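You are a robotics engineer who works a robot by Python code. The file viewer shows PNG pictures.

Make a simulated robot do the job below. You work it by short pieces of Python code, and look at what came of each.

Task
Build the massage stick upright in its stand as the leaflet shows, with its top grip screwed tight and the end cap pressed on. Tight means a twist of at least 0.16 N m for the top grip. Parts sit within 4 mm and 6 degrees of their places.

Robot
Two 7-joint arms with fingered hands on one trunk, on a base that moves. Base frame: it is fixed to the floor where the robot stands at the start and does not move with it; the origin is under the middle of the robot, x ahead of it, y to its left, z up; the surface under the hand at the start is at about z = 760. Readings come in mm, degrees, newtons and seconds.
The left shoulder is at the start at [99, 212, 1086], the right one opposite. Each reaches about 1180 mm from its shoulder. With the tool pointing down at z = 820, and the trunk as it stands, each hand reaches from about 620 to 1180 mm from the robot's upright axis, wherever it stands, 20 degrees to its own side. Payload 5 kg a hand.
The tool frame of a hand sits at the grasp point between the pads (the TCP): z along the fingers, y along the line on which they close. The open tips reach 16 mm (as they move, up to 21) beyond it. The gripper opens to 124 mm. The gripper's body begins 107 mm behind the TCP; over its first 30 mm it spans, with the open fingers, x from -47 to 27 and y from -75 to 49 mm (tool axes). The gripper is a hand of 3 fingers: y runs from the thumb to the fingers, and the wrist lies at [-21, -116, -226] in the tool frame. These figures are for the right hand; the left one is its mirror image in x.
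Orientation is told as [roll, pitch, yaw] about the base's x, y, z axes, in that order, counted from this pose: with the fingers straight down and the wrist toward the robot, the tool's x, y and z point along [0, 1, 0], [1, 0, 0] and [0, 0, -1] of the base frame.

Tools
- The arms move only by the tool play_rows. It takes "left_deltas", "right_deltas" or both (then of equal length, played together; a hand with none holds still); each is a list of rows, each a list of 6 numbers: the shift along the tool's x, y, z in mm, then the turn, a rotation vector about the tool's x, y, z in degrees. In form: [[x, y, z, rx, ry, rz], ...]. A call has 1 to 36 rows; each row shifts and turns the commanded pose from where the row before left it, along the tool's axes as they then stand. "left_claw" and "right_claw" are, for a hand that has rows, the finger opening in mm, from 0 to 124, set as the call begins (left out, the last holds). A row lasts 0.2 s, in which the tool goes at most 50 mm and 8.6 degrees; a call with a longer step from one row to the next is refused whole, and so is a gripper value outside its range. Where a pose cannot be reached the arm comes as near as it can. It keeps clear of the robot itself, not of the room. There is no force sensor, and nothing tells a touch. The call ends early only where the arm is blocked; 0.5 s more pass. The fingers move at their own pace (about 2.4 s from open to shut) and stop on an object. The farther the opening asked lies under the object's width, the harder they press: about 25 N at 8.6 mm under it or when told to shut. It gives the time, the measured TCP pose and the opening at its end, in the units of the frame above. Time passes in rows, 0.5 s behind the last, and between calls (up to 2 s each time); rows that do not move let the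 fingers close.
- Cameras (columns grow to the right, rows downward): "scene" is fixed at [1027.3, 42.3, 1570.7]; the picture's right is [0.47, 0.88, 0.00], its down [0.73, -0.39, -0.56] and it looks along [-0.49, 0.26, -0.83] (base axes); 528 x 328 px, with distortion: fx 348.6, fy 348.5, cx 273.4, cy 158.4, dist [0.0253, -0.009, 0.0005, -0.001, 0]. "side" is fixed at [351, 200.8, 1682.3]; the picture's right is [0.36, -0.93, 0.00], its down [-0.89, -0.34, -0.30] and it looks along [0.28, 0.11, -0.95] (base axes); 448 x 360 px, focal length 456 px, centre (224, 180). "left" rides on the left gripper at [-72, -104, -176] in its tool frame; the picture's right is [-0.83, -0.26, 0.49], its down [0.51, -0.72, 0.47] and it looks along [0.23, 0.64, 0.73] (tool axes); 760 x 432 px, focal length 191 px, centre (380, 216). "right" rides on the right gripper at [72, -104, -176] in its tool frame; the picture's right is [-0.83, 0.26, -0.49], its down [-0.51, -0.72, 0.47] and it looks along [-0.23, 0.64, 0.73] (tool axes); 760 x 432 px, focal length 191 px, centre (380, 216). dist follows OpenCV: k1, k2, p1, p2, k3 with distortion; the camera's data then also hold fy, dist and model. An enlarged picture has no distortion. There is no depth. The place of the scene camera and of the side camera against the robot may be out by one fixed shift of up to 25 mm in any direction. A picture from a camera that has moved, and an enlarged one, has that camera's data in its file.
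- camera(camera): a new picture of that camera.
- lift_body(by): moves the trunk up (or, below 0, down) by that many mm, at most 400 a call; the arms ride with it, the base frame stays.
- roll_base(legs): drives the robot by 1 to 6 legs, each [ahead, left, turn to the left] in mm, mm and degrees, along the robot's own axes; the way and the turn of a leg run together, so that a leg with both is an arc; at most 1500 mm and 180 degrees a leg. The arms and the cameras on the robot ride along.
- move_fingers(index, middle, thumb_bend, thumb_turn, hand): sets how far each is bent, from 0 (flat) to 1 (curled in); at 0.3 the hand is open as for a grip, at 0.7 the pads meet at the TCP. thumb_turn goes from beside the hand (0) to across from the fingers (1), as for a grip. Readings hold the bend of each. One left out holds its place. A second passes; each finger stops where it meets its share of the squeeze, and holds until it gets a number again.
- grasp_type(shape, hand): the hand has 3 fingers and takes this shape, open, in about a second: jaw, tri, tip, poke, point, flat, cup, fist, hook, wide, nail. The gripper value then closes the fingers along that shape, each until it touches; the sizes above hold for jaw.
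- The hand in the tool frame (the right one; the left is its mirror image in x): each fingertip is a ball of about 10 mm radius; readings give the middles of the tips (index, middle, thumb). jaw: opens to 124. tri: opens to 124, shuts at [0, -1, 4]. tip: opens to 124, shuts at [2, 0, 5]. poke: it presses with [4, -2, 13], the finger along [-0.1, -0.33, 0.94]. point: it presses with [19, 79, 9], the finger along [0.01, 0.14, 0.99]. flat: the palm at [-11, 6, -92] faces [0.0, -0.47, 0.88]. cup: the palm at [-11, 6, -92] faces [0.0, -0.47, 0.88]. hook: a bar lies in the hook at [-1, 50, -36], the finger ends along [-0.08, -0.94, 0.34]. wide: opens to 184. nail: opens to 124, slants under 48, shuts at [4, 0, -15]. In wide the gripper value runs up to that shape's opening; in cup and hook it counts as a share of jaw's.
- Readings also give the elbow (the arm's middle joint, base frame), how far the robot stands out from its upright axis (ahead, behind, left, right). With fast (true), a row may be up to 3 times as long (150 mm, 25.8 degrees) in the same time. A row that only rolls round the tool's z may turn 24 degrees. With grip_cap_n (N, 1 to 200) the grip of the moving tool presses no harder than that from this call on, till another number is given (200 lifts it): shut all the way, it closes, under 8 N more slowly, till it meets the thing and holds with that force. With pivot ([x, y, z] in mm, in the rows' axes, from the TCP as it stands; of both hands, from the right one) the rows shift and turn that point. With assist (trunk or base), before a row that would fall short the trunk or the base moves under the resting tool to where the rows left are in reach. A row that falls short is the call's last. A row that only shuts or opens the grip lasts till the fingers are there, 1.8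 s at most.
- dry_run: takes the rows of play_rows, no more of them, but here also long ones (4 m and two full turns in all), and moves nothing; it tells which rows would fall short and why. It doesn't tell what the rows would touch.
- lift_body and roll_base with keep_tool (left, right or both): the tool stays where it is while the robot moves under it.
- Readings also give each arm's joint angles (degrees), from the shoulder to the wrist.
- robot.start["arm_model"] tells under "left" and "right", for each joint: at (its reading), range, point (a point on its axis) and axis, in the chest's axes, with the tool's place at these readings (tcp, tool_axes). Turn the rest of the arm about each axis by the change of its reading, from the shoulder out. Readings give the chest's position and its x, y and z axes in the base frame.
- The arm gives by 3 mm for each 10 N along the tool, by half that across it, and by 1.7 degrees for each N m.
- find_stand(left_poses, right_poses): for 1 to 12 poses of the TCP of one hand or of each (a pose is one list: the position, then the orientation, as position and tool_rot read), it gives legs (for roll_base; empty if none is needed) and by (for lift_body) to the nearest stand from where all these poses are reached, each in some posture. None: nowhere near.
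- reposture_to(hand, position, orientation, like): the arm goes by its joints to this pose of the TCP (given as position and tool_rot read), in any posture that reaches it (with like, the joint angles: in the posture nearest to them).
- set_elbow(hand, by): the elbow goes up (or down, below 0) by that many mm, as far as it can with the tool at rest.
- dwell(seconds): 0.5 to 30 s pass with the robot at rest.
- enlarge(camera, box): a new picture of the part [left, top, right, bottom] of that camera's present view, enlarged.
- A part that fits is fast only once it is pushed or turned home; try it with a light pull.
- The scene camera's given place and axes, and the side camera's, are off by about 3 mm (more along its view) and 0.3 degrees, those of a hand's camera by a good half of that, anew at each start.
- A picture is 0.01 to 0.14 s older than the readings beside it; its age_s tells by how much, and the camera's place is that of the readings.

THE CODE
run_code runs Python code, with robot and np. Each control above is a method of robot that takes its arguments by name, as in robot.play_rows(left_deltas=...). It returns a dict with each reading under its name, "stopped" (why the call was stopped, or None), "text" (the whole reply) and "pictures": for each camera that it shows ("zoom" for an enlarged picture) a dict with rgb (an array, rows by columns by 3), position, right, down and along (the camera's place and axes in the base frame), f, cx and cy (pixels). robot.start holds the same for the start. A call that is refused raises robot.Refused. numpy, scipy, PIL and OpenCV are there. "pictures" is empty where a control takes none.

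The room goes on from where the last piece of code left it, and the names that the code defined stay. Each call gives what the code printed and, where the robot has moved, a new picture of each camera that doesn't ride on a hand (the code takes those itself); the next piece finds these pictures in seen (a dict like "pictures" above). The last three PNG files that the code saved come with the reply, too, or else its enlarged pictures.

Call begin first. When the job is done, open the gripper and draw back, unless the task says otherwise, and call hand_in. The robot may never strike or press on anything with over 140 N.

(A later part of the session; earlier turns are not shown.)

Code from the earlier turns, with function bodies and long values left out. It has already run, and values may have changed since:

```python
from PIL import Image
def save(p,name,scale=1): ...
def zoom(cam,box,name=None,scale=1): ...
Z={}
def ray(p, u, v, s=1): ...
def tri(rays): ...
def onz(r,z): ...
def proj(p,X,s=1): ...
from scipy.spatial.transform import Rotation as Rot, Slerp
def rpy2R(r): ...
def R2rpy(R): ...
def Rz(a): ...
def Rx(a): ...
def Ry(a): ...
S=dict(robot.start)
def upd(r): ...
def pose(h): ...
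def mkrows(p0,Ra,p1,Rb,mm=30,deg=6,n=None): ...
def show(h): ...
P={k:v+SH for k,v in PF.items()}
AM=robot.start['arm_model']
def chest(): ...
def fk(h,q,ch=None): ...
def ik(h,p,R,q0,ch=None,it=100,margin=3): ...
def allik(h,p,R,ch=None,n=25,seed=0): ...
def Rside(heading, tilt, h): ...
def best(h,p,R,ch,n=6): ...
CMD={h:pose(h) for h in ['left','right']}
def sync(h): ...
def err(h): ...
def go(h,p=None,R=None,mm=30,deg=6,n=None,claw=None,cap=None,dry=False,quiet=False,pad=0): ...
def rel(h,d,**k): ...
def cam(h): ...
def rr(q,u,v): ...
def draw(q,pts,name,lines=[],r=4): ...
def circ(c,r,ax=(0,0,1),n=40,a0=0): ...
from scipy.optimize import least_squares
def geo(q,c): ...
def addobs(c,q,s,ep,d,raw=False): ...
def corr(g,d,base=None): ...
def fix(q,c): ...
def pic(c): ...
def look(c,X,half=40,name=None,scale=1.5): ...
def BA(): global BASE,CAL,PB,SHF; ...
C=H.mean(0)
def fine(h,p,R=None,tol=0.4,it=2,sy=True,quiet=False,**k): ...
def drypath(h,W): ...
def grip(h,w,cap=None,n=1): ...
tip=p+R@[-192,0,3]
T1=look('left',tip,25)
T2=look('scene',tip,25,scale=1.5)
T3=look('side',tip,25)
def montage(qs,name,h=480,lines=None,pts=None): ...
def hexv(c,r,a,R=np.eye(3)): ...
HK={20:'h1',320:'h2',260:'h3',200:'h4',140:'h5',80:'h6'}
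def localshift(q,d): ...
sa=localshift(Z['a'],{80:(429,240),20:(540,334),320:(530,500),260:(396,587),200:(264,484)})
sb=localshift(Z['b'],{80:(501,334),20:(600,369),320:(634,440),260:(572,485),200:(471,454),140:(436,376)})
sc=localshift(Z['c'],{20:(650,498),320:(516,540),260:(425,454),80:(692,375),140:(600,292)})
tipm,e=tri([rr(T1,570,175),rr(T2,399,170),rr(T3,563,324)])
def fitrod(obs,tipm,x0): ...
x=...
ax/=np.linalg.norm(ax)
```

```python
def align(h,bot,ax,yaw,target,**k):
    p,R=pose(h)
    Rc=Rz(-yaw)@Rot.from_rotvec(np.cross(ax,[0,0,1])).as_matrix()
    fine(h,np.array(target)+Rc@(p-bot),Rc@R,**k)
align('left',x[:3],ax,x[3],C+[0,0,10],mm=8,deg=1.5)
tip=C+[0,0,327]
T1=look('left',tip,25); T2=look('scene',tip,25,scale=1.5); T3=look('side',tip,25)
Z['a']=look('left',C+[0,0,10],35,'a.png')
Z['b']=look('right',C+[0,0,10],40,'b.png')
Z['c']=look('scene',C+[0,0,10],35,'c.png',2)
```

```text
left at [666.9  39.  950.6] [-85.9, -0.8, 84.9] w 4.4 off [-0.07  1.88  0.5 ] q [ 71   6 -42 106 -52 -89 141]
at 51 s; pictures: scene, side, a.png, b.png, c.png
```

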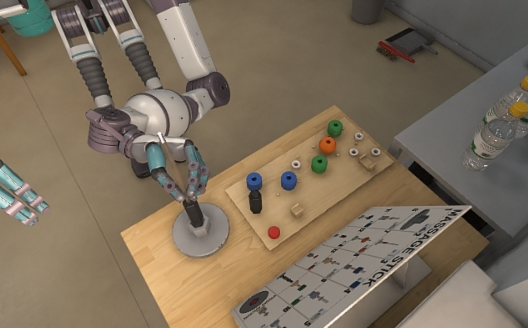

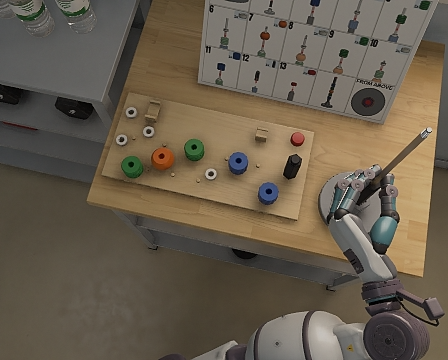

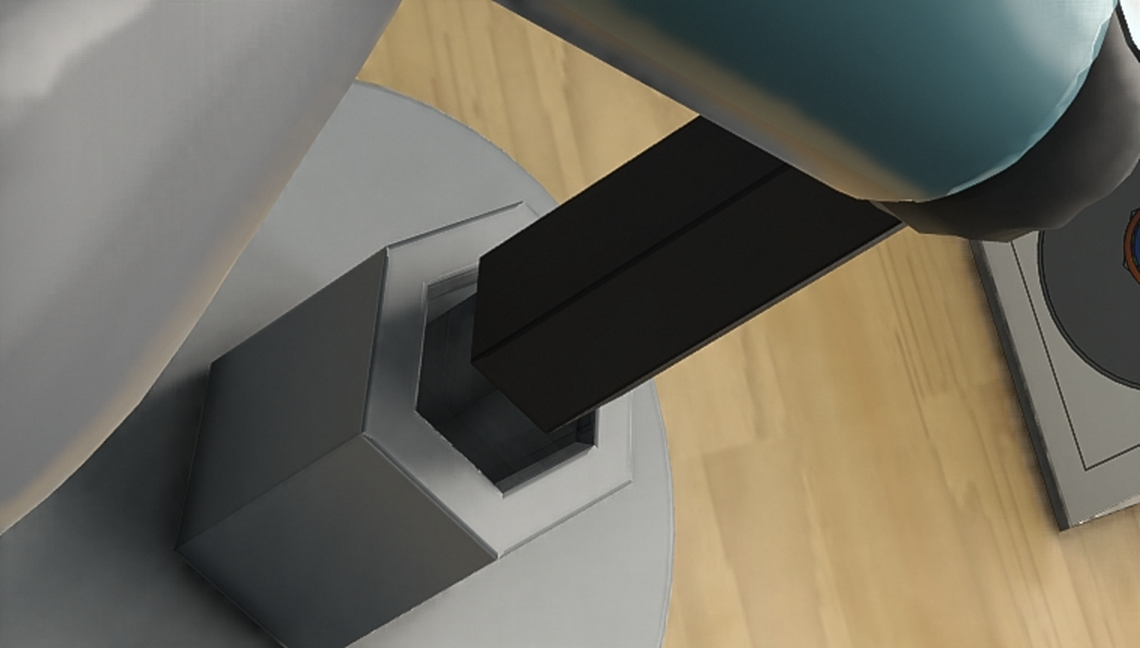

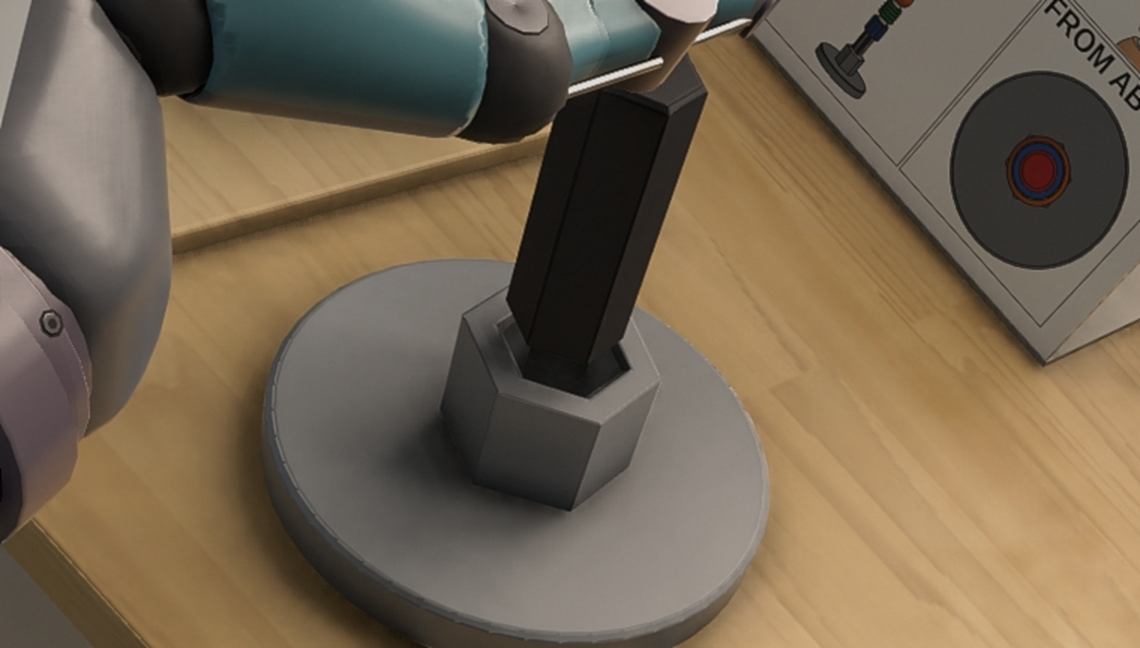

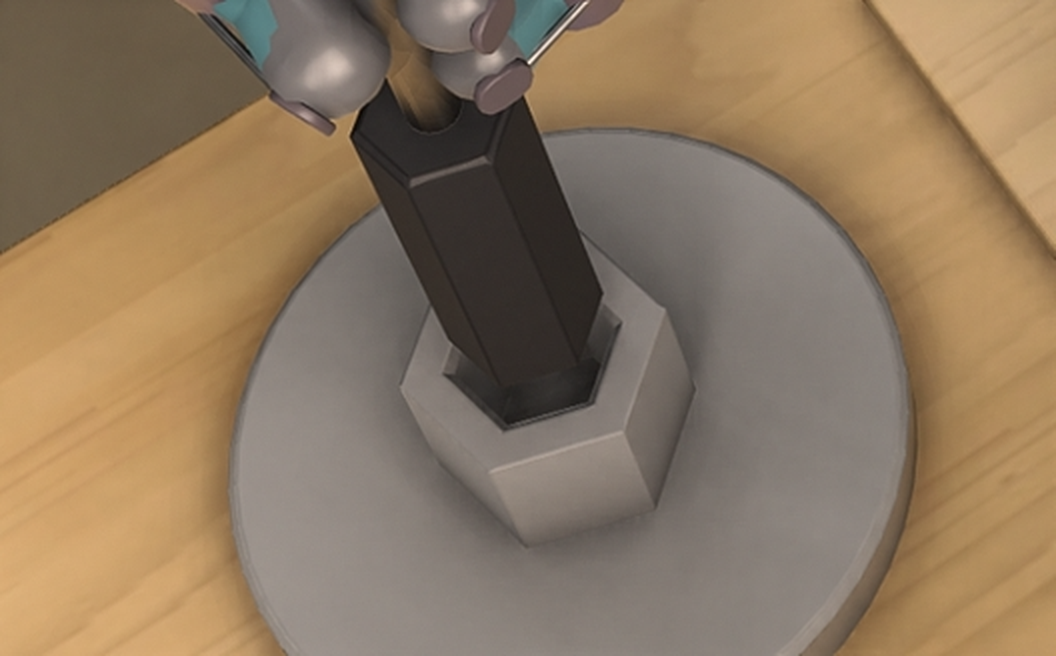

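```python
draw(T2,[tip],'b.png');draw(T3,[tip],'c.png')
```

```text
at 51 s; pictures: b.png, c.png
```

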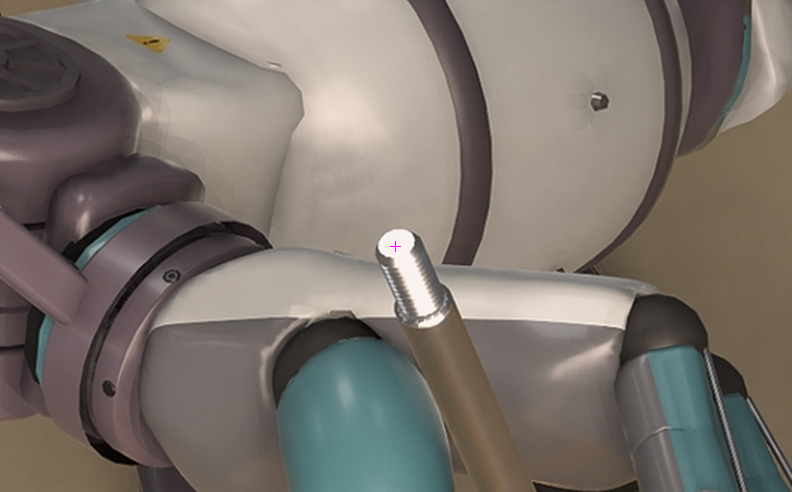

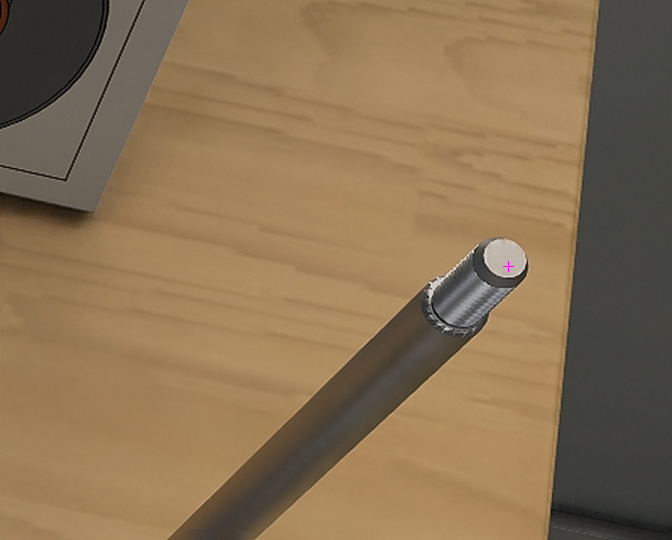

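```python
sa=localshift(Z['a'],{80:(522,202),320:(632,481),260:(498,558),200:(364,432),140:(387,248)})
sb=localshift(Z['b'],{320:(661,381),260:(599,424),200:(498,393),140:(463,315)})
sc=localshift(Z['c'],{20:(624,431),320:(490,472),260:(400,386),80:(666,308)})
tipm,e=tri([rr(T2,397,242),rr(T3,505,259)]); print('tip',tipm,e)
x=fitrod([(Z['a'],sa,{140:(480,258),200:(471,362),260:(548,432)}),(Z['b'],sb,{140:(506,299),200:(525,344),260:(586,367),320:(626,339)}),(Z['c'],sc,{260:(449,339),320:(502,386),20:(580,362),80:(603,294)})],tipm,[670,40,828,0,14])
print(x[:3]-C)
```

```text
left shift px [-10.68  16.4 ] sd [0.57 1.9 ] mm/px 0.14784077599543963
right shift px [0.28 1.03] sd [0.66 1.25] mm/px 0.27084548027152916
scene shift px [ 0.18 -0.74] sd [1.02 0.94] mm/px 0.19249386805334173
tip [ 669.95   40.61 1145.62] [0.18, 0.18]
fit [668.28  41.05 828.45  -0.07  15.05] rms 0.30249142447805094 len 317.1780450320403
[-1.4   1.21 10.81]
at 51 s; pictures: none, as the robot has not moved
```

```python
sync('left'); rel('left',[1.3,-1.1,-5],mm=3)
rel('left',[0,0,-20],mm=3)
print(S['left_fingertips'])
Z['b']=look('right',C+[0,0,10],40,'b.png')
Z['c']=look('scene',C+[0,0,10],35,'c.png',2)
```

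```text
left at [668.5, 37.0, 945.5] [-85.9, -0.8, 84.9] w 4.4 err [ 0.3 -0.9 -0.1] [0. 0. 0.] q [ 72   6 -42 106 -52 -89 142]
left at [668.1, 37.7, 926.0] [-85.9, -0.8, 84.9] w 4.4 err [-0.1 -0.2  0.4] [0. 0. 0.] q [ 70   7 -42 105 -53 -88 144]
[[-7.1, 9.8, 4.9], [14.9, 11.4, 4.8], [-0.7, -11.8, 2.8]]
at 54 s; pictures: scene, side, b.png, c.png
```

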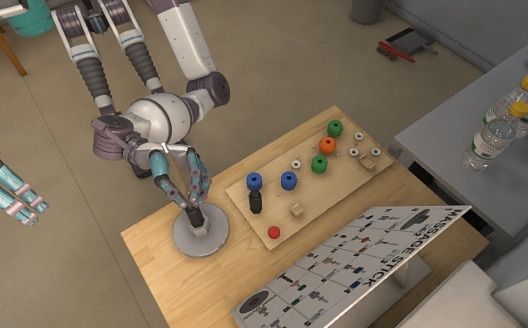

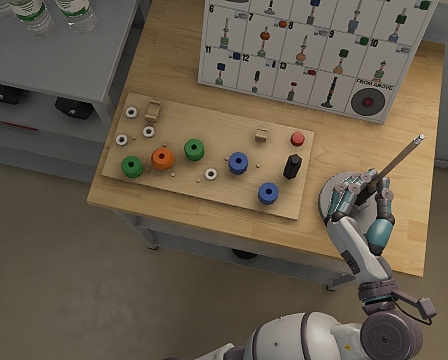

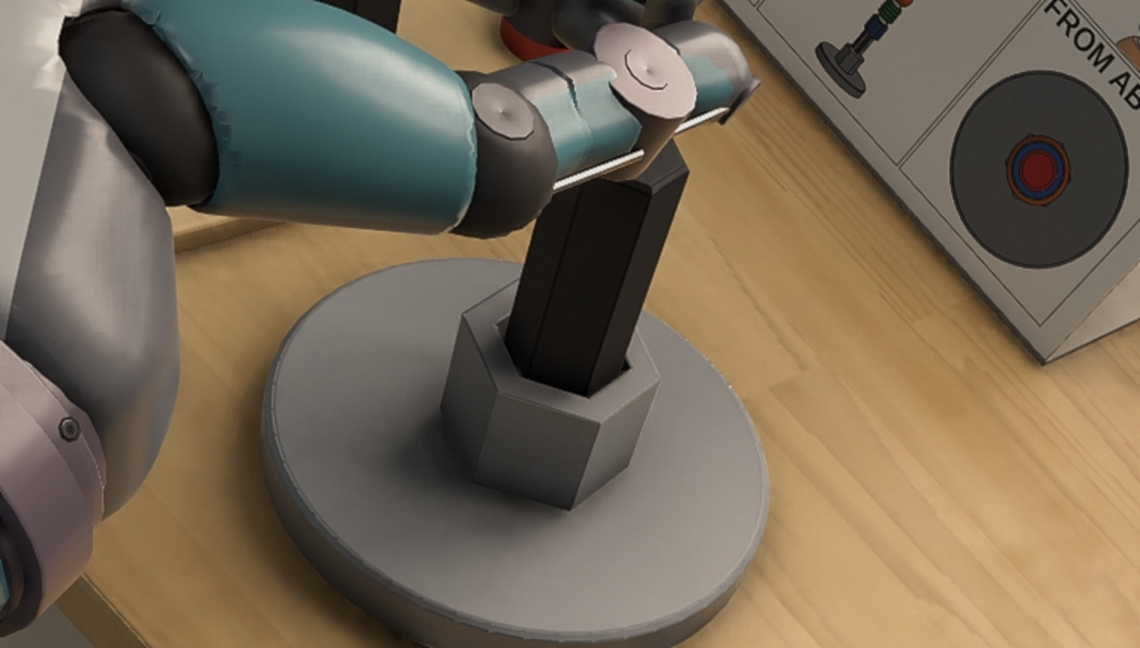

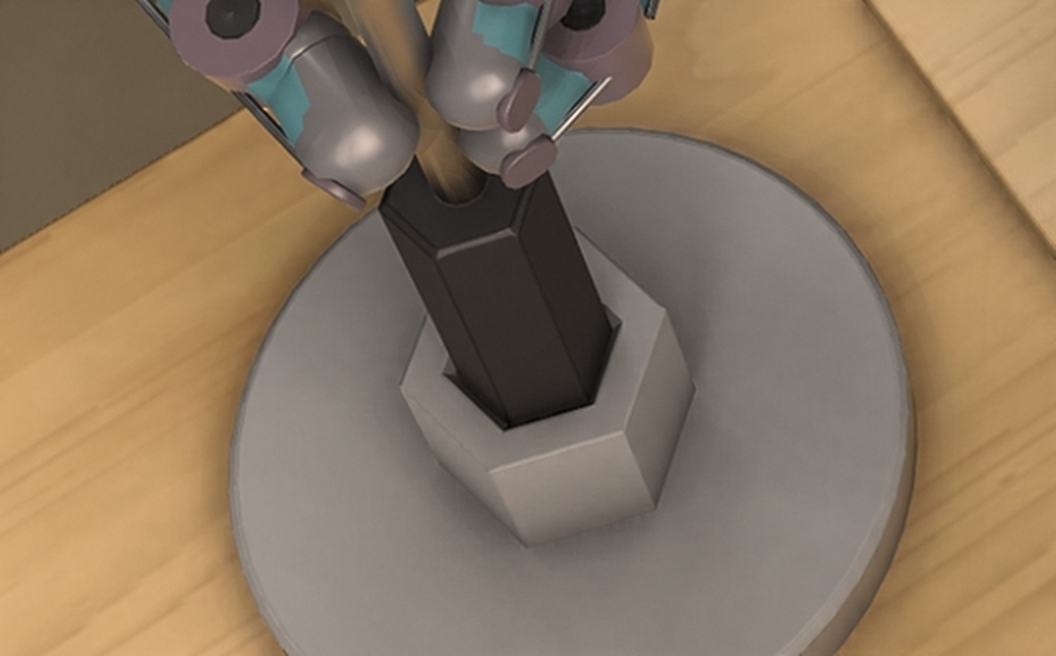

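```python
def zat(r,xy):
    o,d=r; t=((np.array(xy[:2])-o[:2])@d[:2])/(d[:2]@d[:2]); return o+t*d
print('plate top',zat(rr(Z['b'],570,510),P['h3']),zat(rr(Z['c'],526,547),P['h2']))
for dz in [-18,-5,-3,-3,-3]:
    rel('left',[0,0,dz],mm=3); print(S['left_fingertips'])
    if err('left')[0][2]>1.5: break
p,_=pose('left'); tip=np.r_[C[:2],p[2]+195]
T2=look('scene',tip,25,scale=1.5); T3=look('side',tip,25)
draw(T2,[tip],'a.png');draw(T3,[tip],'b.png')
Z['c']=look('scene',C+[0,0,10],35,'c.png',2)
```

```text
plate top [665.37  14.24 778.16] [689.59  23.21 779.2 ]
left at [667.5, 38.9, 907.7] [-86.0, -0.8, 84.9] w 4.6 err [-0.7  1.   0.1] [-0.01 -0.1  -0.  ] q [ 69   7 -43 104 -54 -87 146]
[[-7.1, 9.8, 4.9], [14.7, 11.2, 3.0], [-0.7, -11.8, 2.8]]
left at [669.3, 39.6, 903.1] [-86.0, -0.8, 84.9] w 4.6 err [1.1 1.7 0.5] [-0.01 -0.1  -0.  ] q [ 69   7 -43 104 -54 -87 146]
[[-7.1, 9.8, 4.9], [14.7, 11.2, 3.0], [-0.7, -11.8, 2.8]]
left at [667.5, 38.2, 901.5] [-86.2, -0.7, 84.9] w 4.9 err [-0.7  0.3  1.9] [-0.13 -0.29 -0.  ] q [ 69   7 -43 104 -54 -87 146]
[[-7.1, 9.8, 4.9], [15.2, 11.7, 3.0], [-0.7, -11.8, 2.8]]
at 56 s; pictures: scene, side, a.png, b.png, c.png
```

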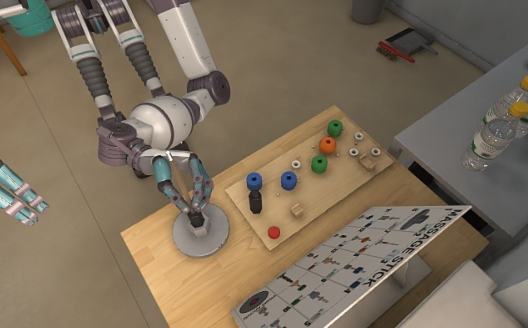

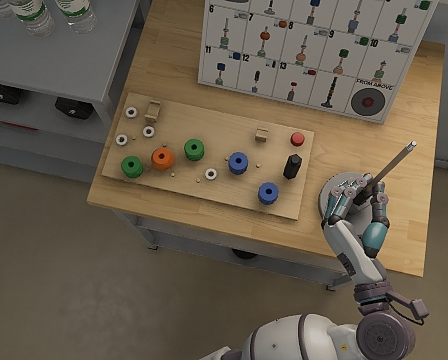

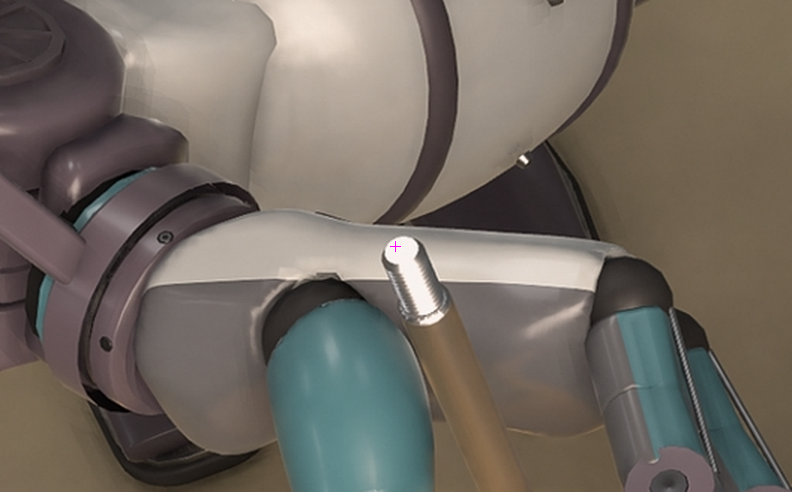

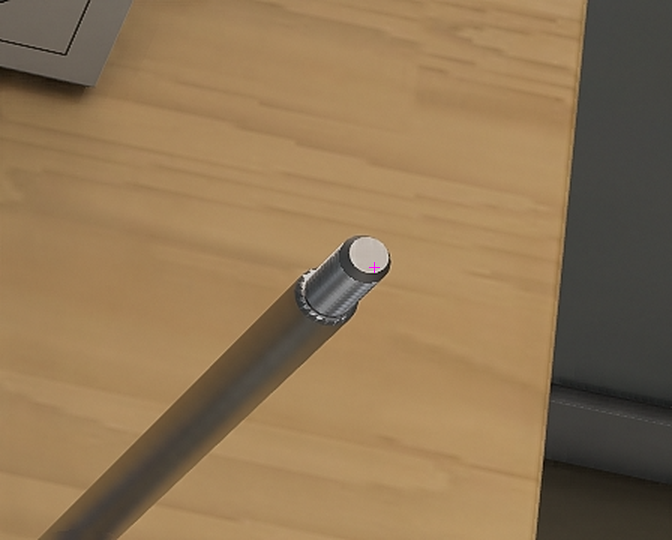

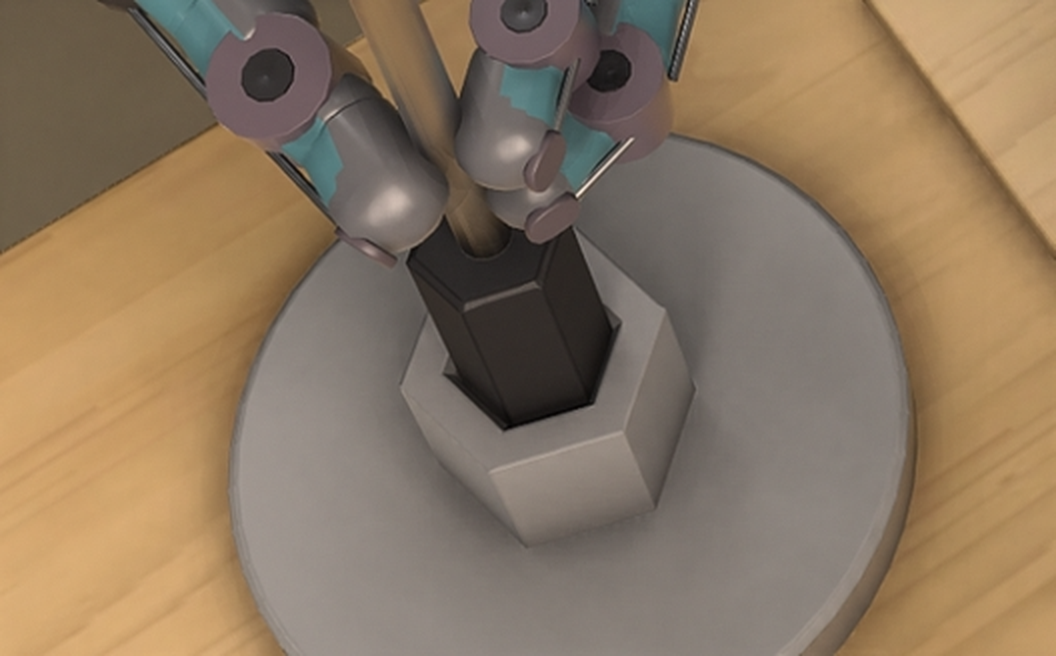

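```python
rel('left',[0,0,1.5]); grip('left',50,n=3)
sync('left'); p,R=pose('left'); go('left',p+R@[0,0,-60]+[0,0,15],mm=12)
T2=look('scene',tip,25,scale=1.5); T3=look('side',tip,25)
draw(T2,[tip],'a.png');draw(T3,[tip],'b.png')
Z['b']=look('right',C+[0,0,30],60,'c.png')
```

```text
left at [667.5, 38.1, 901.6] [-86.1, -0.8, 84.9] w 4.9 err [-0.7  0.2  0.5] [-0.02 -0.2  -0.  ] q [ 69   7 -43 104 -54 -87 146]
left w 50.2 tips [[-7.3, 33.7, 4.6], [16.4, 34.8, 4.4], [0.2, -36.5, 3.6]] p [667.6, 38.2, 901.4] [-86.0, -0.8, 84.9]
left at [606.5, 42.4, 919.8] [-86.0, -0.8, 84.9] w 50.2 err [-1.48 -1.06 -0.78] [0. 0. 0.] q [ 65   8 -44 113 -56 -92 142]
at 61 s; pictures: scene, side, a.png, b.png, c.png
```

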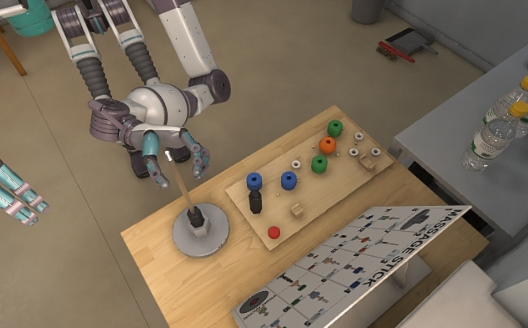

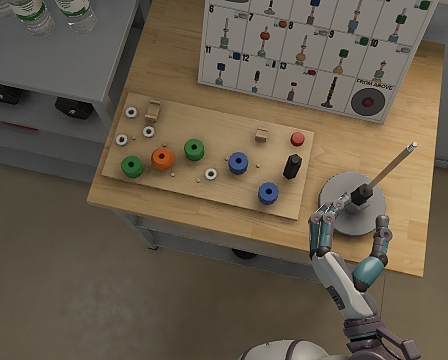

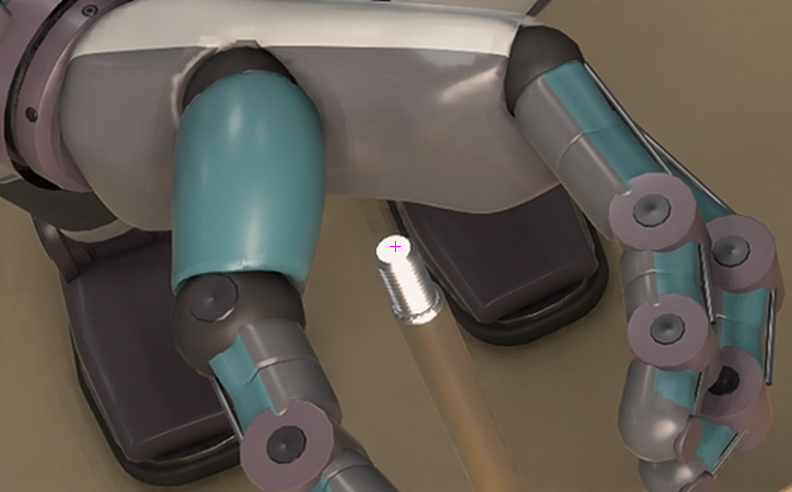

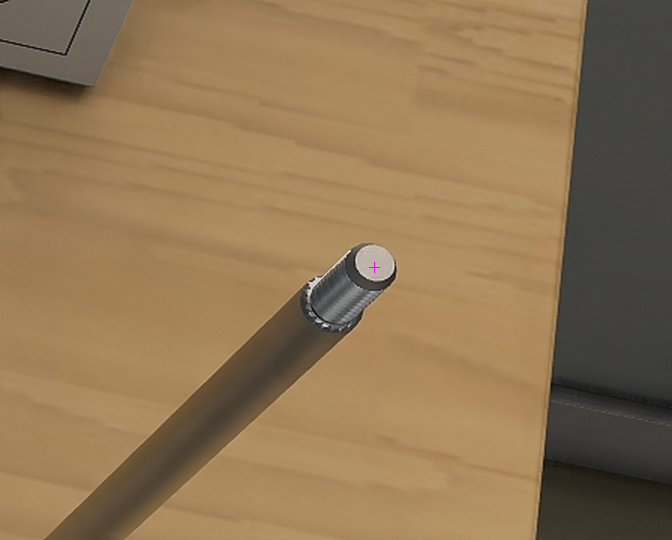

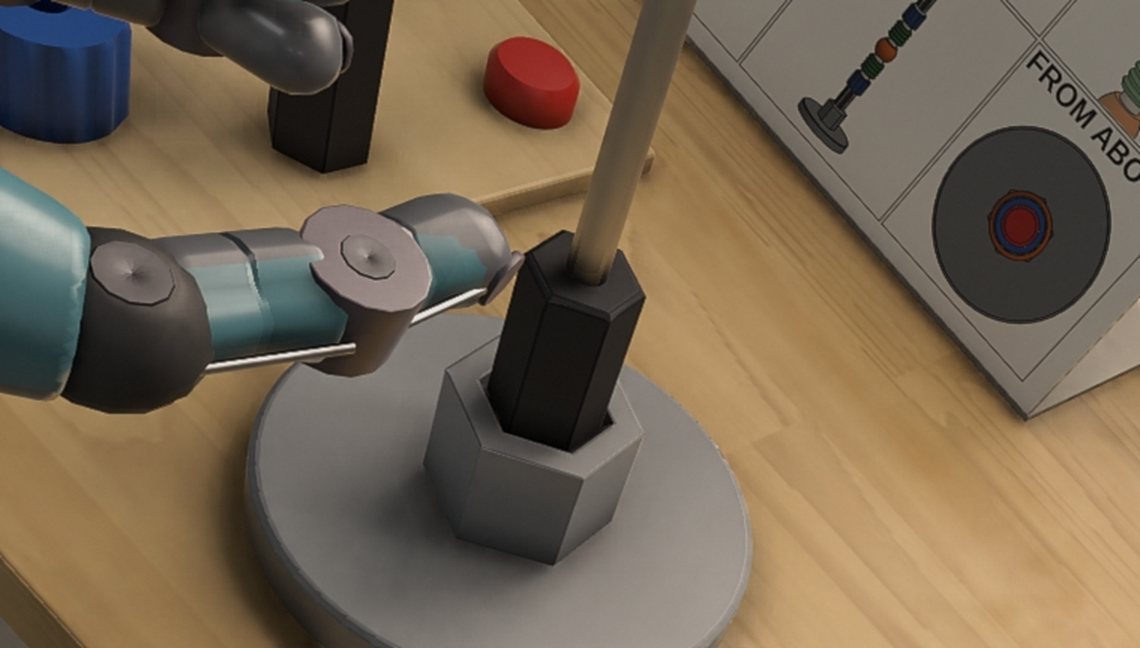

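```python
TIP,e=tri([rr(T2,393,248),rr(T3,375,262)]); print(TIP,e)
Acam={'right':np.array([[-0.8304,0.2628,-0.4914],[-0.51,-0.72,0.47],[-0.23,0.64,0.73]]),'left':np.array([[-0.8304,-0.2628,0.4914],[0.51,-0.72,0.47],[0.23,0.64,0.73]])}
def inview(h,p,R,X):
    c=np.array([72*(1 if h=='right' else -1),-104,-176.]); d=Acam[h]@(R.T@(np.array(X)-p)-c)
    return np.array([380+191*d[0]/d[2],216+191*d[1]/d[2]]),d[2]
res=[]
for Pc in [np.array([640,-200,1120.])]:
  for roll in [-30,0,30,60]:
    for pitch in [-70,-50,-30]:
      for yaw in [0,20,40,60]:
        R=rpy2R([roll,pitch,yaw]); p=Pc-R@[72,-104,-176.]
        uv,z=inview('right',p,R,TIP); uv2,z2=inview('right',p,R,[670,40,880])
        if z<=0 or not(110<uv[0]<600 and 50<uv[1]<380) or (uv[0]>320 and uv[1]>130): continue
        dd=min(np.linalg.norm((p+R@np.array(a)-TIP)[:2]) for a in [[0,0,10],[0,50,-50],[0,-40,-30]])
        if dd<130: continue
        q,e,_p=ik('right',p,R,S['right_joint angles'])
        rg=np.array(AM['right']['range']); m=min((q-rg[:,0]).min(),(rg[:,1]-q).min())
        print([roll,pitch,yaw],p,uv,uv2,'clear %.0f e %.1f m %.0f'%(dd,e,m),np.round(q))
```

```text
[ 670.25   39.67 1096.9 ] [0.3, 0.3]
[0, -70, 60] [ 802.83  -61.97 1157.53] [190.87 232.78] [-140.52  608.67] clear 166 e 0.0 m 28 [ 142.   36. -114.   69. -124.  -40. -127.]
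[0, -50, 40] [ 840.77 -125.52 1086.54] [115.82  98.62] [-60.1  367.95] clear 237 e 0.0 m 18 [ 152.   37. -129.   75. -109.  -17. -136.]
[0, -50, 60] [ 803.19  -61.35 1086.54] [246.27 165.9 ] [129.75 351.  ] clear 166 e 0.0 m 7 [ 154.   28. -140.   68. -123.  -41. -116.]
[0, -30, 60] [ 791.39  -81.79 1019.58] [285.04  99.06] [220.35 252.66] clear 168 e 135.9 m 3 [ 148.   47. -114.   86.  -94.   11. -169.]
[30, -70, 40] [ 786.4   -43.68 1153.28] [223.02 272.05] [ 16.43 658.84] clear 140 e 0.0 m 32 [ 136.   36. -107.   66. -132.  -44. -111.]
[30, -50, 20] [ 829.68 -103.67 1078.55] [122.23 193.53] [ 56.88 478.56] clear 212 e 38.1 m 3 [ 121.   45.  -79.   80.  -86.    6. -169.]
[30, -50, 40] [ 785.29  -44.6  1078.55] [252.26 212.68] [207.31 415.71] clear 140 e 113.3 m 3 [ 106.   44.  -57.   85.  -93.   20. -169.]
[30, -30, 20] [ 804.39 -112.87 1008.82] [136.02 143.67] [188.69 345.9 ] clear 200 e 15.3 m 3 [ 108.   39.  -55.   77.  -94.   38. -169.]
[30, -30, 40] [ 764.68  -61.9  1008.82] [262.83 154.44] [271.83 313.63] clear 134 e 106.0 m 3 [ 105.   43.  -55.   81.  -87.   41. -169.]
[60, -70, 0] [ 816.86  -83.58 1166.3 ] [119.23 312.34] [-430.6  1262.35] clear 190 e 0.0 m 41 [ 129.   39.  -94.   71. -120.  -33. -124.]
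[60, -50, 0] [ 822.03  -83.58 1103.02] [141.4  295.39] [120.99 657.97] clear 188 e 42.1 m 3 [ 100.   37.  -47.   79.  -88.   13. -169.]
[60, -30, 0] [ 805.24  -83.58 1041.79] [154.24 277.93] [258.17 472.75] clear 176 e 0.0 m 8 [ 101.   36.  -49.   78.  -82.   26. -164.]
at 61 s; pictures: none, as the robot has not moved
```

```python
p,R=pose('left')
Z['a']=look('side',p+R@[0,0,-45],75,'a.png',2)
Z['b']=look('scene',p+R@[0,0,-45],75,'b.png',2)
print(S['left_fingertips'])
```

```text
[[-7.3, 33.7, 4.6], [16.4, 34.8, 4.4], [0.2, -36.5, 3.6]]
at 61 s; pictures: a.png, b.png
```

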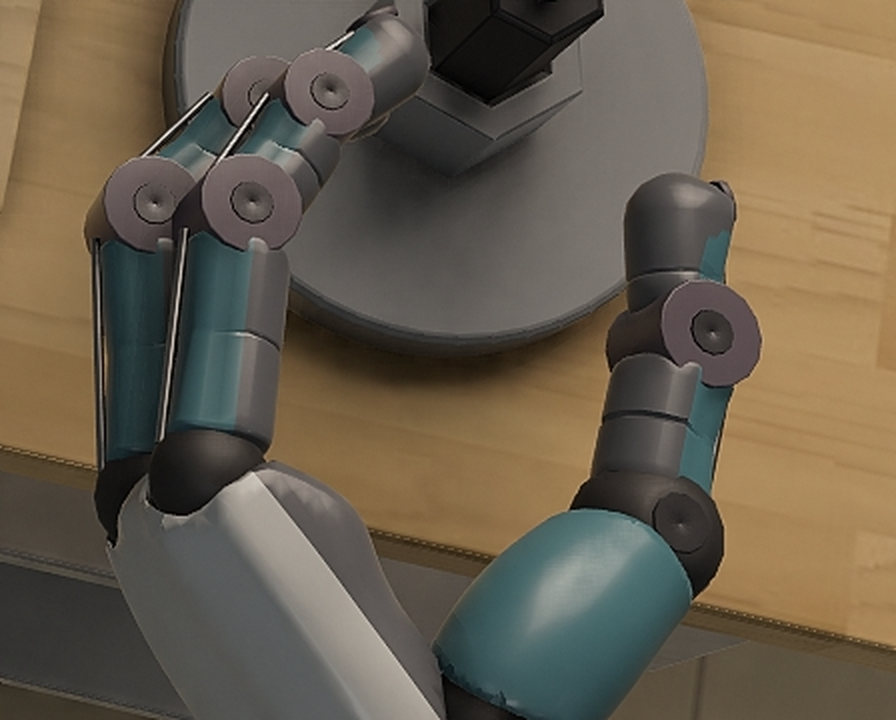

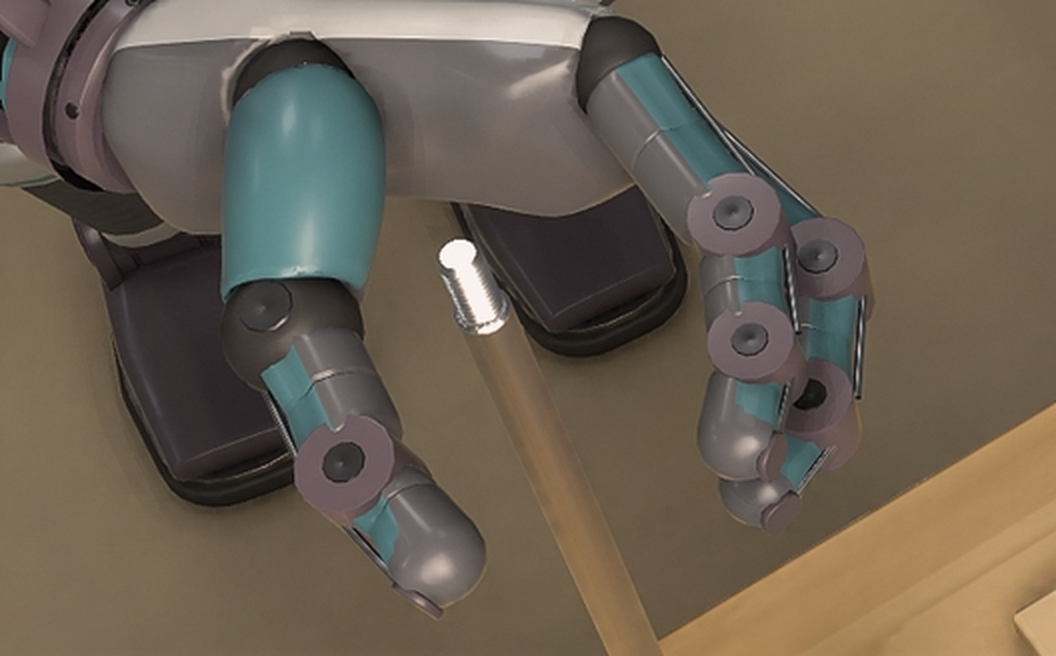

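```python
for n,a,b in [('iDIP',(329,91),(749,339)),('iPIP',(252,201),(733,212)),('mPIP',(154,202),(818,256)),('mDIP',(266,96),(807,394)),('tIP',(712,331),(343,461)),('tMCP',(681,522),(265,306)),('iMCP',(208,470),(620,62)),('ttip',(678,222),(437,555)),('itip',(385,55),(738,440))]:
    X,e=tri([rr(Z['a'],*a),rr(Z['b'],*b)]); print(n,R.T@(X-p),e)
```

```text
iDIP [-21.07  46.63 -10.48] [0.2, 0.2]
iPIP [-24.5   52.74 -41.24] [0.07, 0.07]
mPIP [  3.41  67.88 -40.42] [0.09, 0.09]
mDIP [ 4.5  54.87 -7.04] [0.37, 0.37]
tIP [-13.86 -44.09 -19.36] [0.03, 0.03]
tMCP [-18.34 -50.3  -61.39] [0.05, 0.05]
iMCP [-18.07  39.74 -94.94] [0.69, 0.69]
ttip [ -2.6  -32.41   4.33] [0.18, 0.18]
itip [-10.58  37.23   6.89] [0.47, 0.47]
at 61 s; pictures: none, as the robot has not moved
```

```python
def handsph(w):
    d=(w-50)/2
    F=[[(-7.3,33.7+d,4.6,10),(-10,45+.85*d,-10,12),(-13,52+.55*d,-41,13),(-17,38,-95,14)],
       [(16.4,34.8+d,4.4,10),(15,53+.85*d,-7,12),(15,66+.55*d,-40,13),(12,55,-95,14)],
       [(0,-36.5-d,3.6,11),(-2,-45-.8*d,-19,13),(-3,-50-.5*d,-61,15),(-5,-20,-110,22)]]
    out=[]
    for f in F:
        f=np.array(f,float)
        for a,b in zip(f[:-1],f[1:]): out+=[a+(b-a)*t for t in np.linspace(0,1,5)]
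    out+=[(5,10,-110,35),(10,-30,-135,40),(21,-90,-195,50),(21,-116,-226,60),(-72,-104,-176,25)]
    return np.array(out,float)
RAD=dict(greenA=20.5,greenB=20.5,blueA=21,blueB=21,orange=23,sp1=12,sp2=12,sp3=12,sp4=12,grip=15,cap=14)
LEFT=set(RAD)
pegs=[onz(ray(fix(Z[a],'side'),u,v,2),775) for a,u,v in [('s1',301,344),('s1',502,388),('s1',390,547),('s1',556,586),('s1',722,624),('s1',224,509),('s2',235,311),('s2',463,363)]]
print(np.array(pegs))
def clear(p,R,w,skip,sph=None):
    s=handsph(w) if sph is None else sph; X=p+s[:,:3]@R.T; best=(1e9,None)
    obs=[(k,P[k],RAD[k]) for k in LEFT if k!=skip]+[('peg',g,3.5) for g in pegs]+[('cradle',np.array([707,497,793.]),22),('cradle2',np.array([741,265,795.]),14),('rod',TIP,20),('stand',np.r_[C[:2],779],75)]
    for k,c,r in obs:
        dh=np.maximum(np.linalg.norm(X[:,:2]-c[:2],axis=1)-r,0); dv=np.maximum(X[:,2]-c[2],0)
        d=(np.hypot(dh,dv)-s[:,3]).min()
        if d<best[0]: best=(round(d,1),k)
    return best
for k in ['blueA','blueB','greenA','greenB','orange']:
    print(k,[(hd,)+clear(np.r_[P[k][:2],796],Rside(hd,35,'left'),RAD[k]*2+14,k) for hd in range(-130,-10,15)])
```

```text
[[637.72 517.66 775.  ]
 [647.56 450.15 775.  ]
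 [584.39 461.55 775.  ]
 [591.75 406.83 775.  ]
 [599.35 352.7  775.  ]
 [576.66 516.61 775.  ]
 [666.54 315.33 775.  ]
 [675.78 247.59 775.  ]]
blueA [(-130, np.float64(-3.2), 'cradle2'), (-115, np.float64(-1.1), 'cradle2'), (-100, np.float64(9.8), 'cradle2'), (-85, np.float64(17.9), 'cradle2'), (-70, np.float64(14.6), 'peg'), (-55, np.float64(7.6), 'peg'), (-40, np.float64(2.1), 'peg'), (-25, np.float64(-2.3), 'greenB')]
blueB [(-130, np.float64(-13.0), 'grip'), (-115, np.float64(-10.1), 'grip'), (-100, np.float64(-3.8), 'grip'), (-85, np.float64(5.4), 'grip'), (-70, np.float64(1.0), 'blueA'), (-55, np.float64(-9.0), 'blueA'), (-40, np.float64(-8.2), 'blueA'), (-25, np.float64(4.0), 'blueA')]
greenA [(-130, np.float64(-11.0), 'orange'), (-115, np.float64(-5.6), 'orange'), (-100, np.float64(3.3), 'orange'), (-85, np.float64(9.1), 'peg'), (-70, np.float64(2.5), 'sp1'), (-55, np.float64(1.8), 'sp1'), (-40, np.float64(3.2), 'peg'), (-25, np.float64(-0.1), 'peg')]
greenB [(-130, np.float64(-8.7), 'orange'), (-115, np.float64(-5.0), 'orange'), (-100, np.float64(3.2), 'orange'), (-85, np.float64(13.5), 'orange'), (-70, np.float64(16.1), 'sp4'), (-55, np.float64(9.2), 'sp4'), (-40, np.float64(6.1), 'sp4'), (-25, np.float64(7.4), 'sp4')]
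orange [(-130, np.float64(-12.0), 'greenA'), (-115, np.float64(-6.6), 'greenA'), (-100, np.float64(1.5), 'peg'), (-85, np.float64(-2.0), 'peg'), (-70, np.float64(0.4), 'peg'), (-55, np.float64(1.6), 'sp2'), (-40, np.float64(6.3), 'sp2'), (-25, np.float64(8.3), 'peg')]
at 61 s; pictures: none, as the robot has not moved
```

```python
sync('left')
Rp=Rside(-85,35,'left')
go('left',[590,170,970],Rside(-45,65,'left'))
go('left',[650,290,930],Rp,claw=56)
Ro=rpy2R([0,-50,50]); po=np.array([640,-215,1125.])-Ro@[72,-104,-176.]
sync('right'); go('right',po,Ro,dry=True)
go('right',po,Ro,claw=20)
G=np.r_[P['blueA'][:2],796]
fine('left',G+[0,0,45],Rp)
Z['a']=look('left',G,60); draw(Z['a'],P.values(),'a.png',[circ(P['blueA'],20),circ(P['blueA'],6)])
save(pic('right'),'b.png',1.5)
```

```text
left at [589.3, 170.7, 971.1] [-65.2, 0.0, 45.1] w 50.3 err [-0.7  0.7  1.1] [-0.14 -0.14  0.1 ] q [ 68  40 -23 129  17 -74 113]
left at [652.4, 290.5, 932.7] [-35.1, 0.1, 4.9] w 55.5 err [2.4 0.5 2.7] [-0.11  0.09 -0.1 ] q [ 87  53 -31  98  73 -68  45]
right hand would fall short: row 5, 6, 7, 8, 9, 10, 11 (row 5: joint 7 at its end (1 is at the shoulder); short by 13.0 mm and 2.0 degrees; another posture of the arm reaches the last pose; with assist the robot looks for a place from which the rows are in reach)
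right fingertips at the last pose, as now bent (base frame): [[848.0, -64.0, 1144.0], [868.0, -79.0, 1144.0], [795.0, -141.0, 1036.0]]
right at [671.6, -175.9, 1051.5] [2.2, -21.3, 37.5] w 23.9 err [-153.19  -69.11  -40.04] [-18.57  22.01 -10.94] q [ 129   55  -79   98  -91   45 -172]
left at [661.2 286.4 841.1] [-35.1, 0.0, 4.9] w 55.5 off [ 0.26 -0.03  0.1 ] q [ 79  51 -33  95  70 -59  41]
at 70 s; pictures: scene, side, a.png, b.png
```

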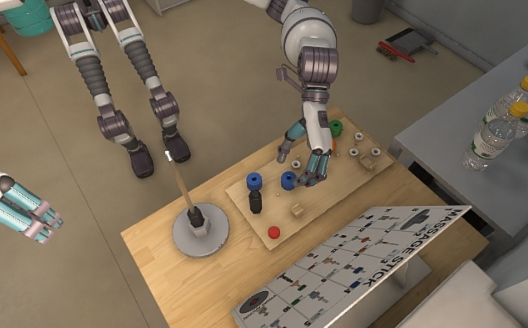

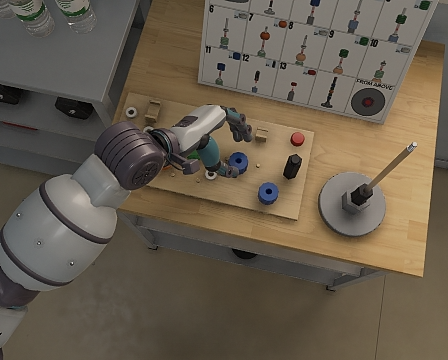

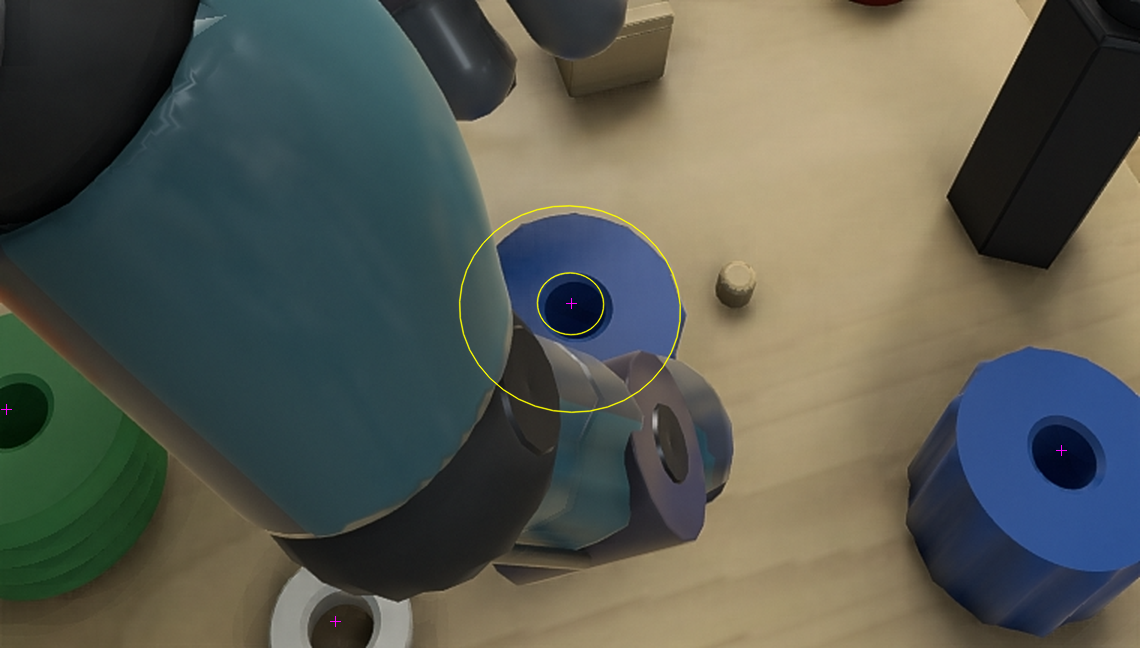

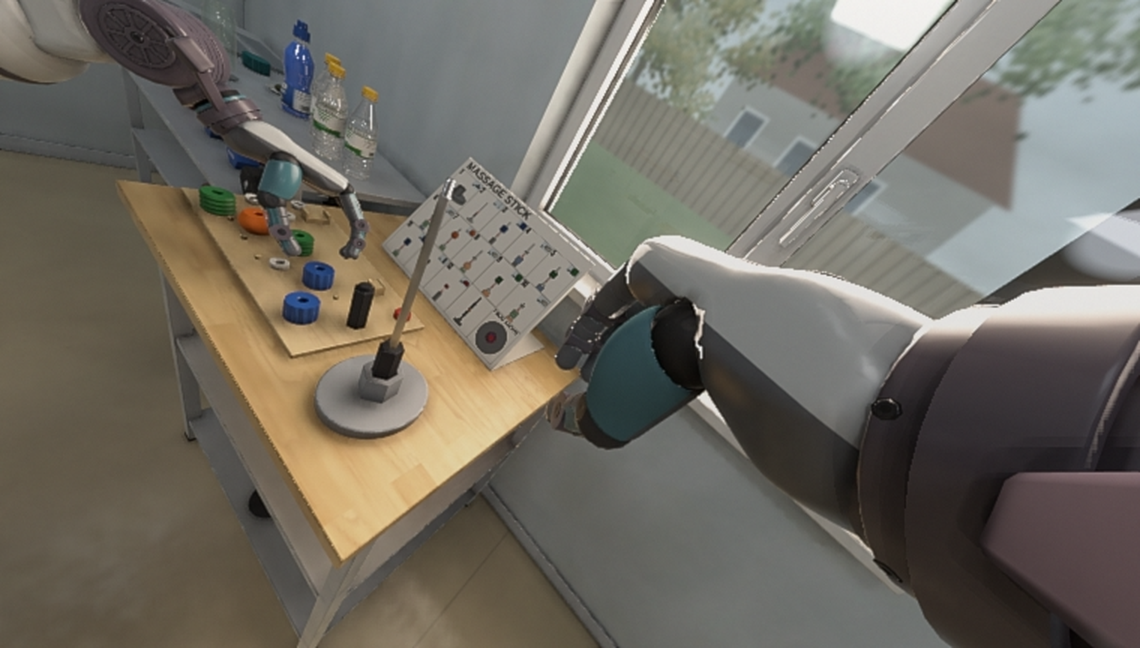

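```python
def go(h,p=None,R=None,mm=30,deg=6,n=None,claw=None,cap=None,dry=False,quiet=False,pad=0):
    p0,Ra=CMD[h]; p=p0 if p is None else np.array(p,float); R=Ra if R is None else R
    rows=mkrows(p0,Ra,p,R,mm,deg,n)+[[0.]*6]*pad
    if dry:
        t=robot.dry_run(**{h+'_deltas':rows[:36]})['text']; print(t); return t
    for i in range(0,len(rows),36):
        kw={h+'_deltas':rows[i:i+36]}
        if claw is not None and i==0: kw[h+'_claw']=claw
        if cap is not None and i==0: kw['grip_cap_n']=cap
        r=upd(robot.play_rows(**kw))
        if r['stopped'] or 'short' in r['text']: print(r['text']); sync(h); raise RuntimeError('stopped or short')
    CMD[h]=(p,R); e=err(h)
    if not quiet: print(h,'at',S[h+'_position'],S[h+'_tool_rot'],'w',S[h+'_width'],'err',e[0],e[1],'q',np.round(S[h+'_joint angles']).astype(int))
    if np.linalg.norm(e[0])>12: sync(h); raise RuntimeError('far off')
    return r
hb=onz(rr(Z['a'],578,307),804); print(hb,P['blueA'])
sync('right'); go('right',[620,-330,1080],rpy2R([0,-15,20]))
q,e,_=ik('right',*pose('right'),[129,55,-79,98,89,-45,8]); print(q,e)
r=upd(robot.reposture_to(hand='right',position=[620,-330,1080],orientation=[0,-15,20],like=[float(a) for a in q])); show('right'); sync('right')
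drypath('right',[(po,Ro)])
```

```text
[660.01 285.24 804.  ] [660.94 286.43 803.93]
right at [621.4, -329.7, 1076.0] [0.0, -15.2, 19.9] w 20.6 err [ 1.4  0.3 -4. ] [ 0.07 -0.19 -0.1 ] q [ 134   67  -80  104  -99   56 -159]
[134.8   67.42 -81.46 103.76  80.76 -56.04  20.87] 0.0026027519087722137
right p [618.9, -330.9, 1078.0] rot [0.1, -15.1, 19.9] w 20.6 q [132.9, 67.3, -78.4, 103.8, 80.6, -57.5, 20.6] elb [114.2, -638.2, 1131.0]
3 every row is in reach
right fingertips at the last pose, as now bent (base frame): [[830.0, -88.0, 1104.0], [848.0, -102.0, 1105.0], [819.0, -114.0, 1074.0]]
at 78 s; pictures: scene, side
```

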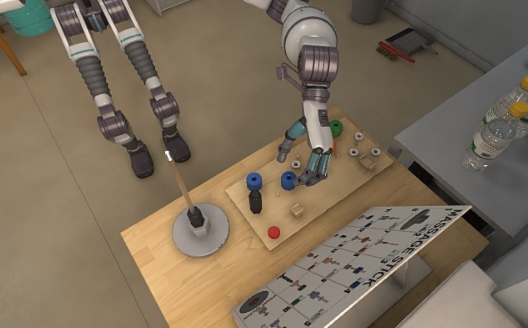

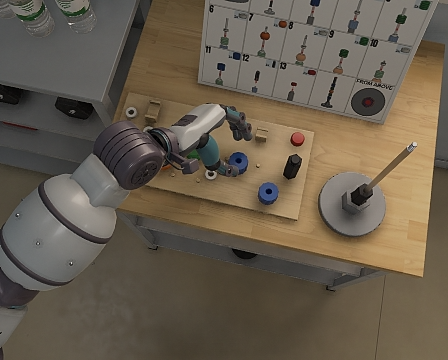

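```python
go('right',[780,-200,1095],rpy2R([0,-40,38])); go('right',po,Ro)
G=np.r_[(hb[:2]+P['blueA'][:2])/2,796]
fine('left',G,Rp,mm=10)
Z['a']=look('left',G,40); draw(Z['a'],[P['blueA']],'a.png',[circ(P['blueA'],20),circ(P['blueA'],6)])
grip('left',0,cap=12,n=5)
Z['b']=look('left',G,40); draw(Z['b'],[P['blueA']],'b.png',[circ(P['blueA'],20),circ(P['blueA'],6)])
Z['c']=look('right',G,40,'c.png')
```

```text
right at [782.7, -198.7, 1095.7] [-0.1, -39.8, 38.0] w 20.7 err [2.7 1.3 0.7] [-0.18  0.11 -0.06] q [123  50 -72  84  97 -29 -11]
right at [825.5, -104.9, 1093.1] [0.1, -50.1, 49.9] w 20.7 err [0.71 1.89 1.56] [ 0.12 -0.02 -0.02] q [113  37 -56  71 117 -32 -43]
left at [660.5 286.1 796.3] [-34.7, 0.4, 5.1] w 55.6 off [0.02 0.26 0.3 ] q [ 77  51 -33  94  69 -57  41]
left w 33.9 tips [[-9.4, 25.3, 5.0], [16.6, 22.9, 3.5], [-0.1, -30.1, 3.3]] p [660.4, 286.0, 796.5] [-34.7, 0.4, 5.1]
at 87 s; pictures: scene, side, a.png, b.png, c.png
```

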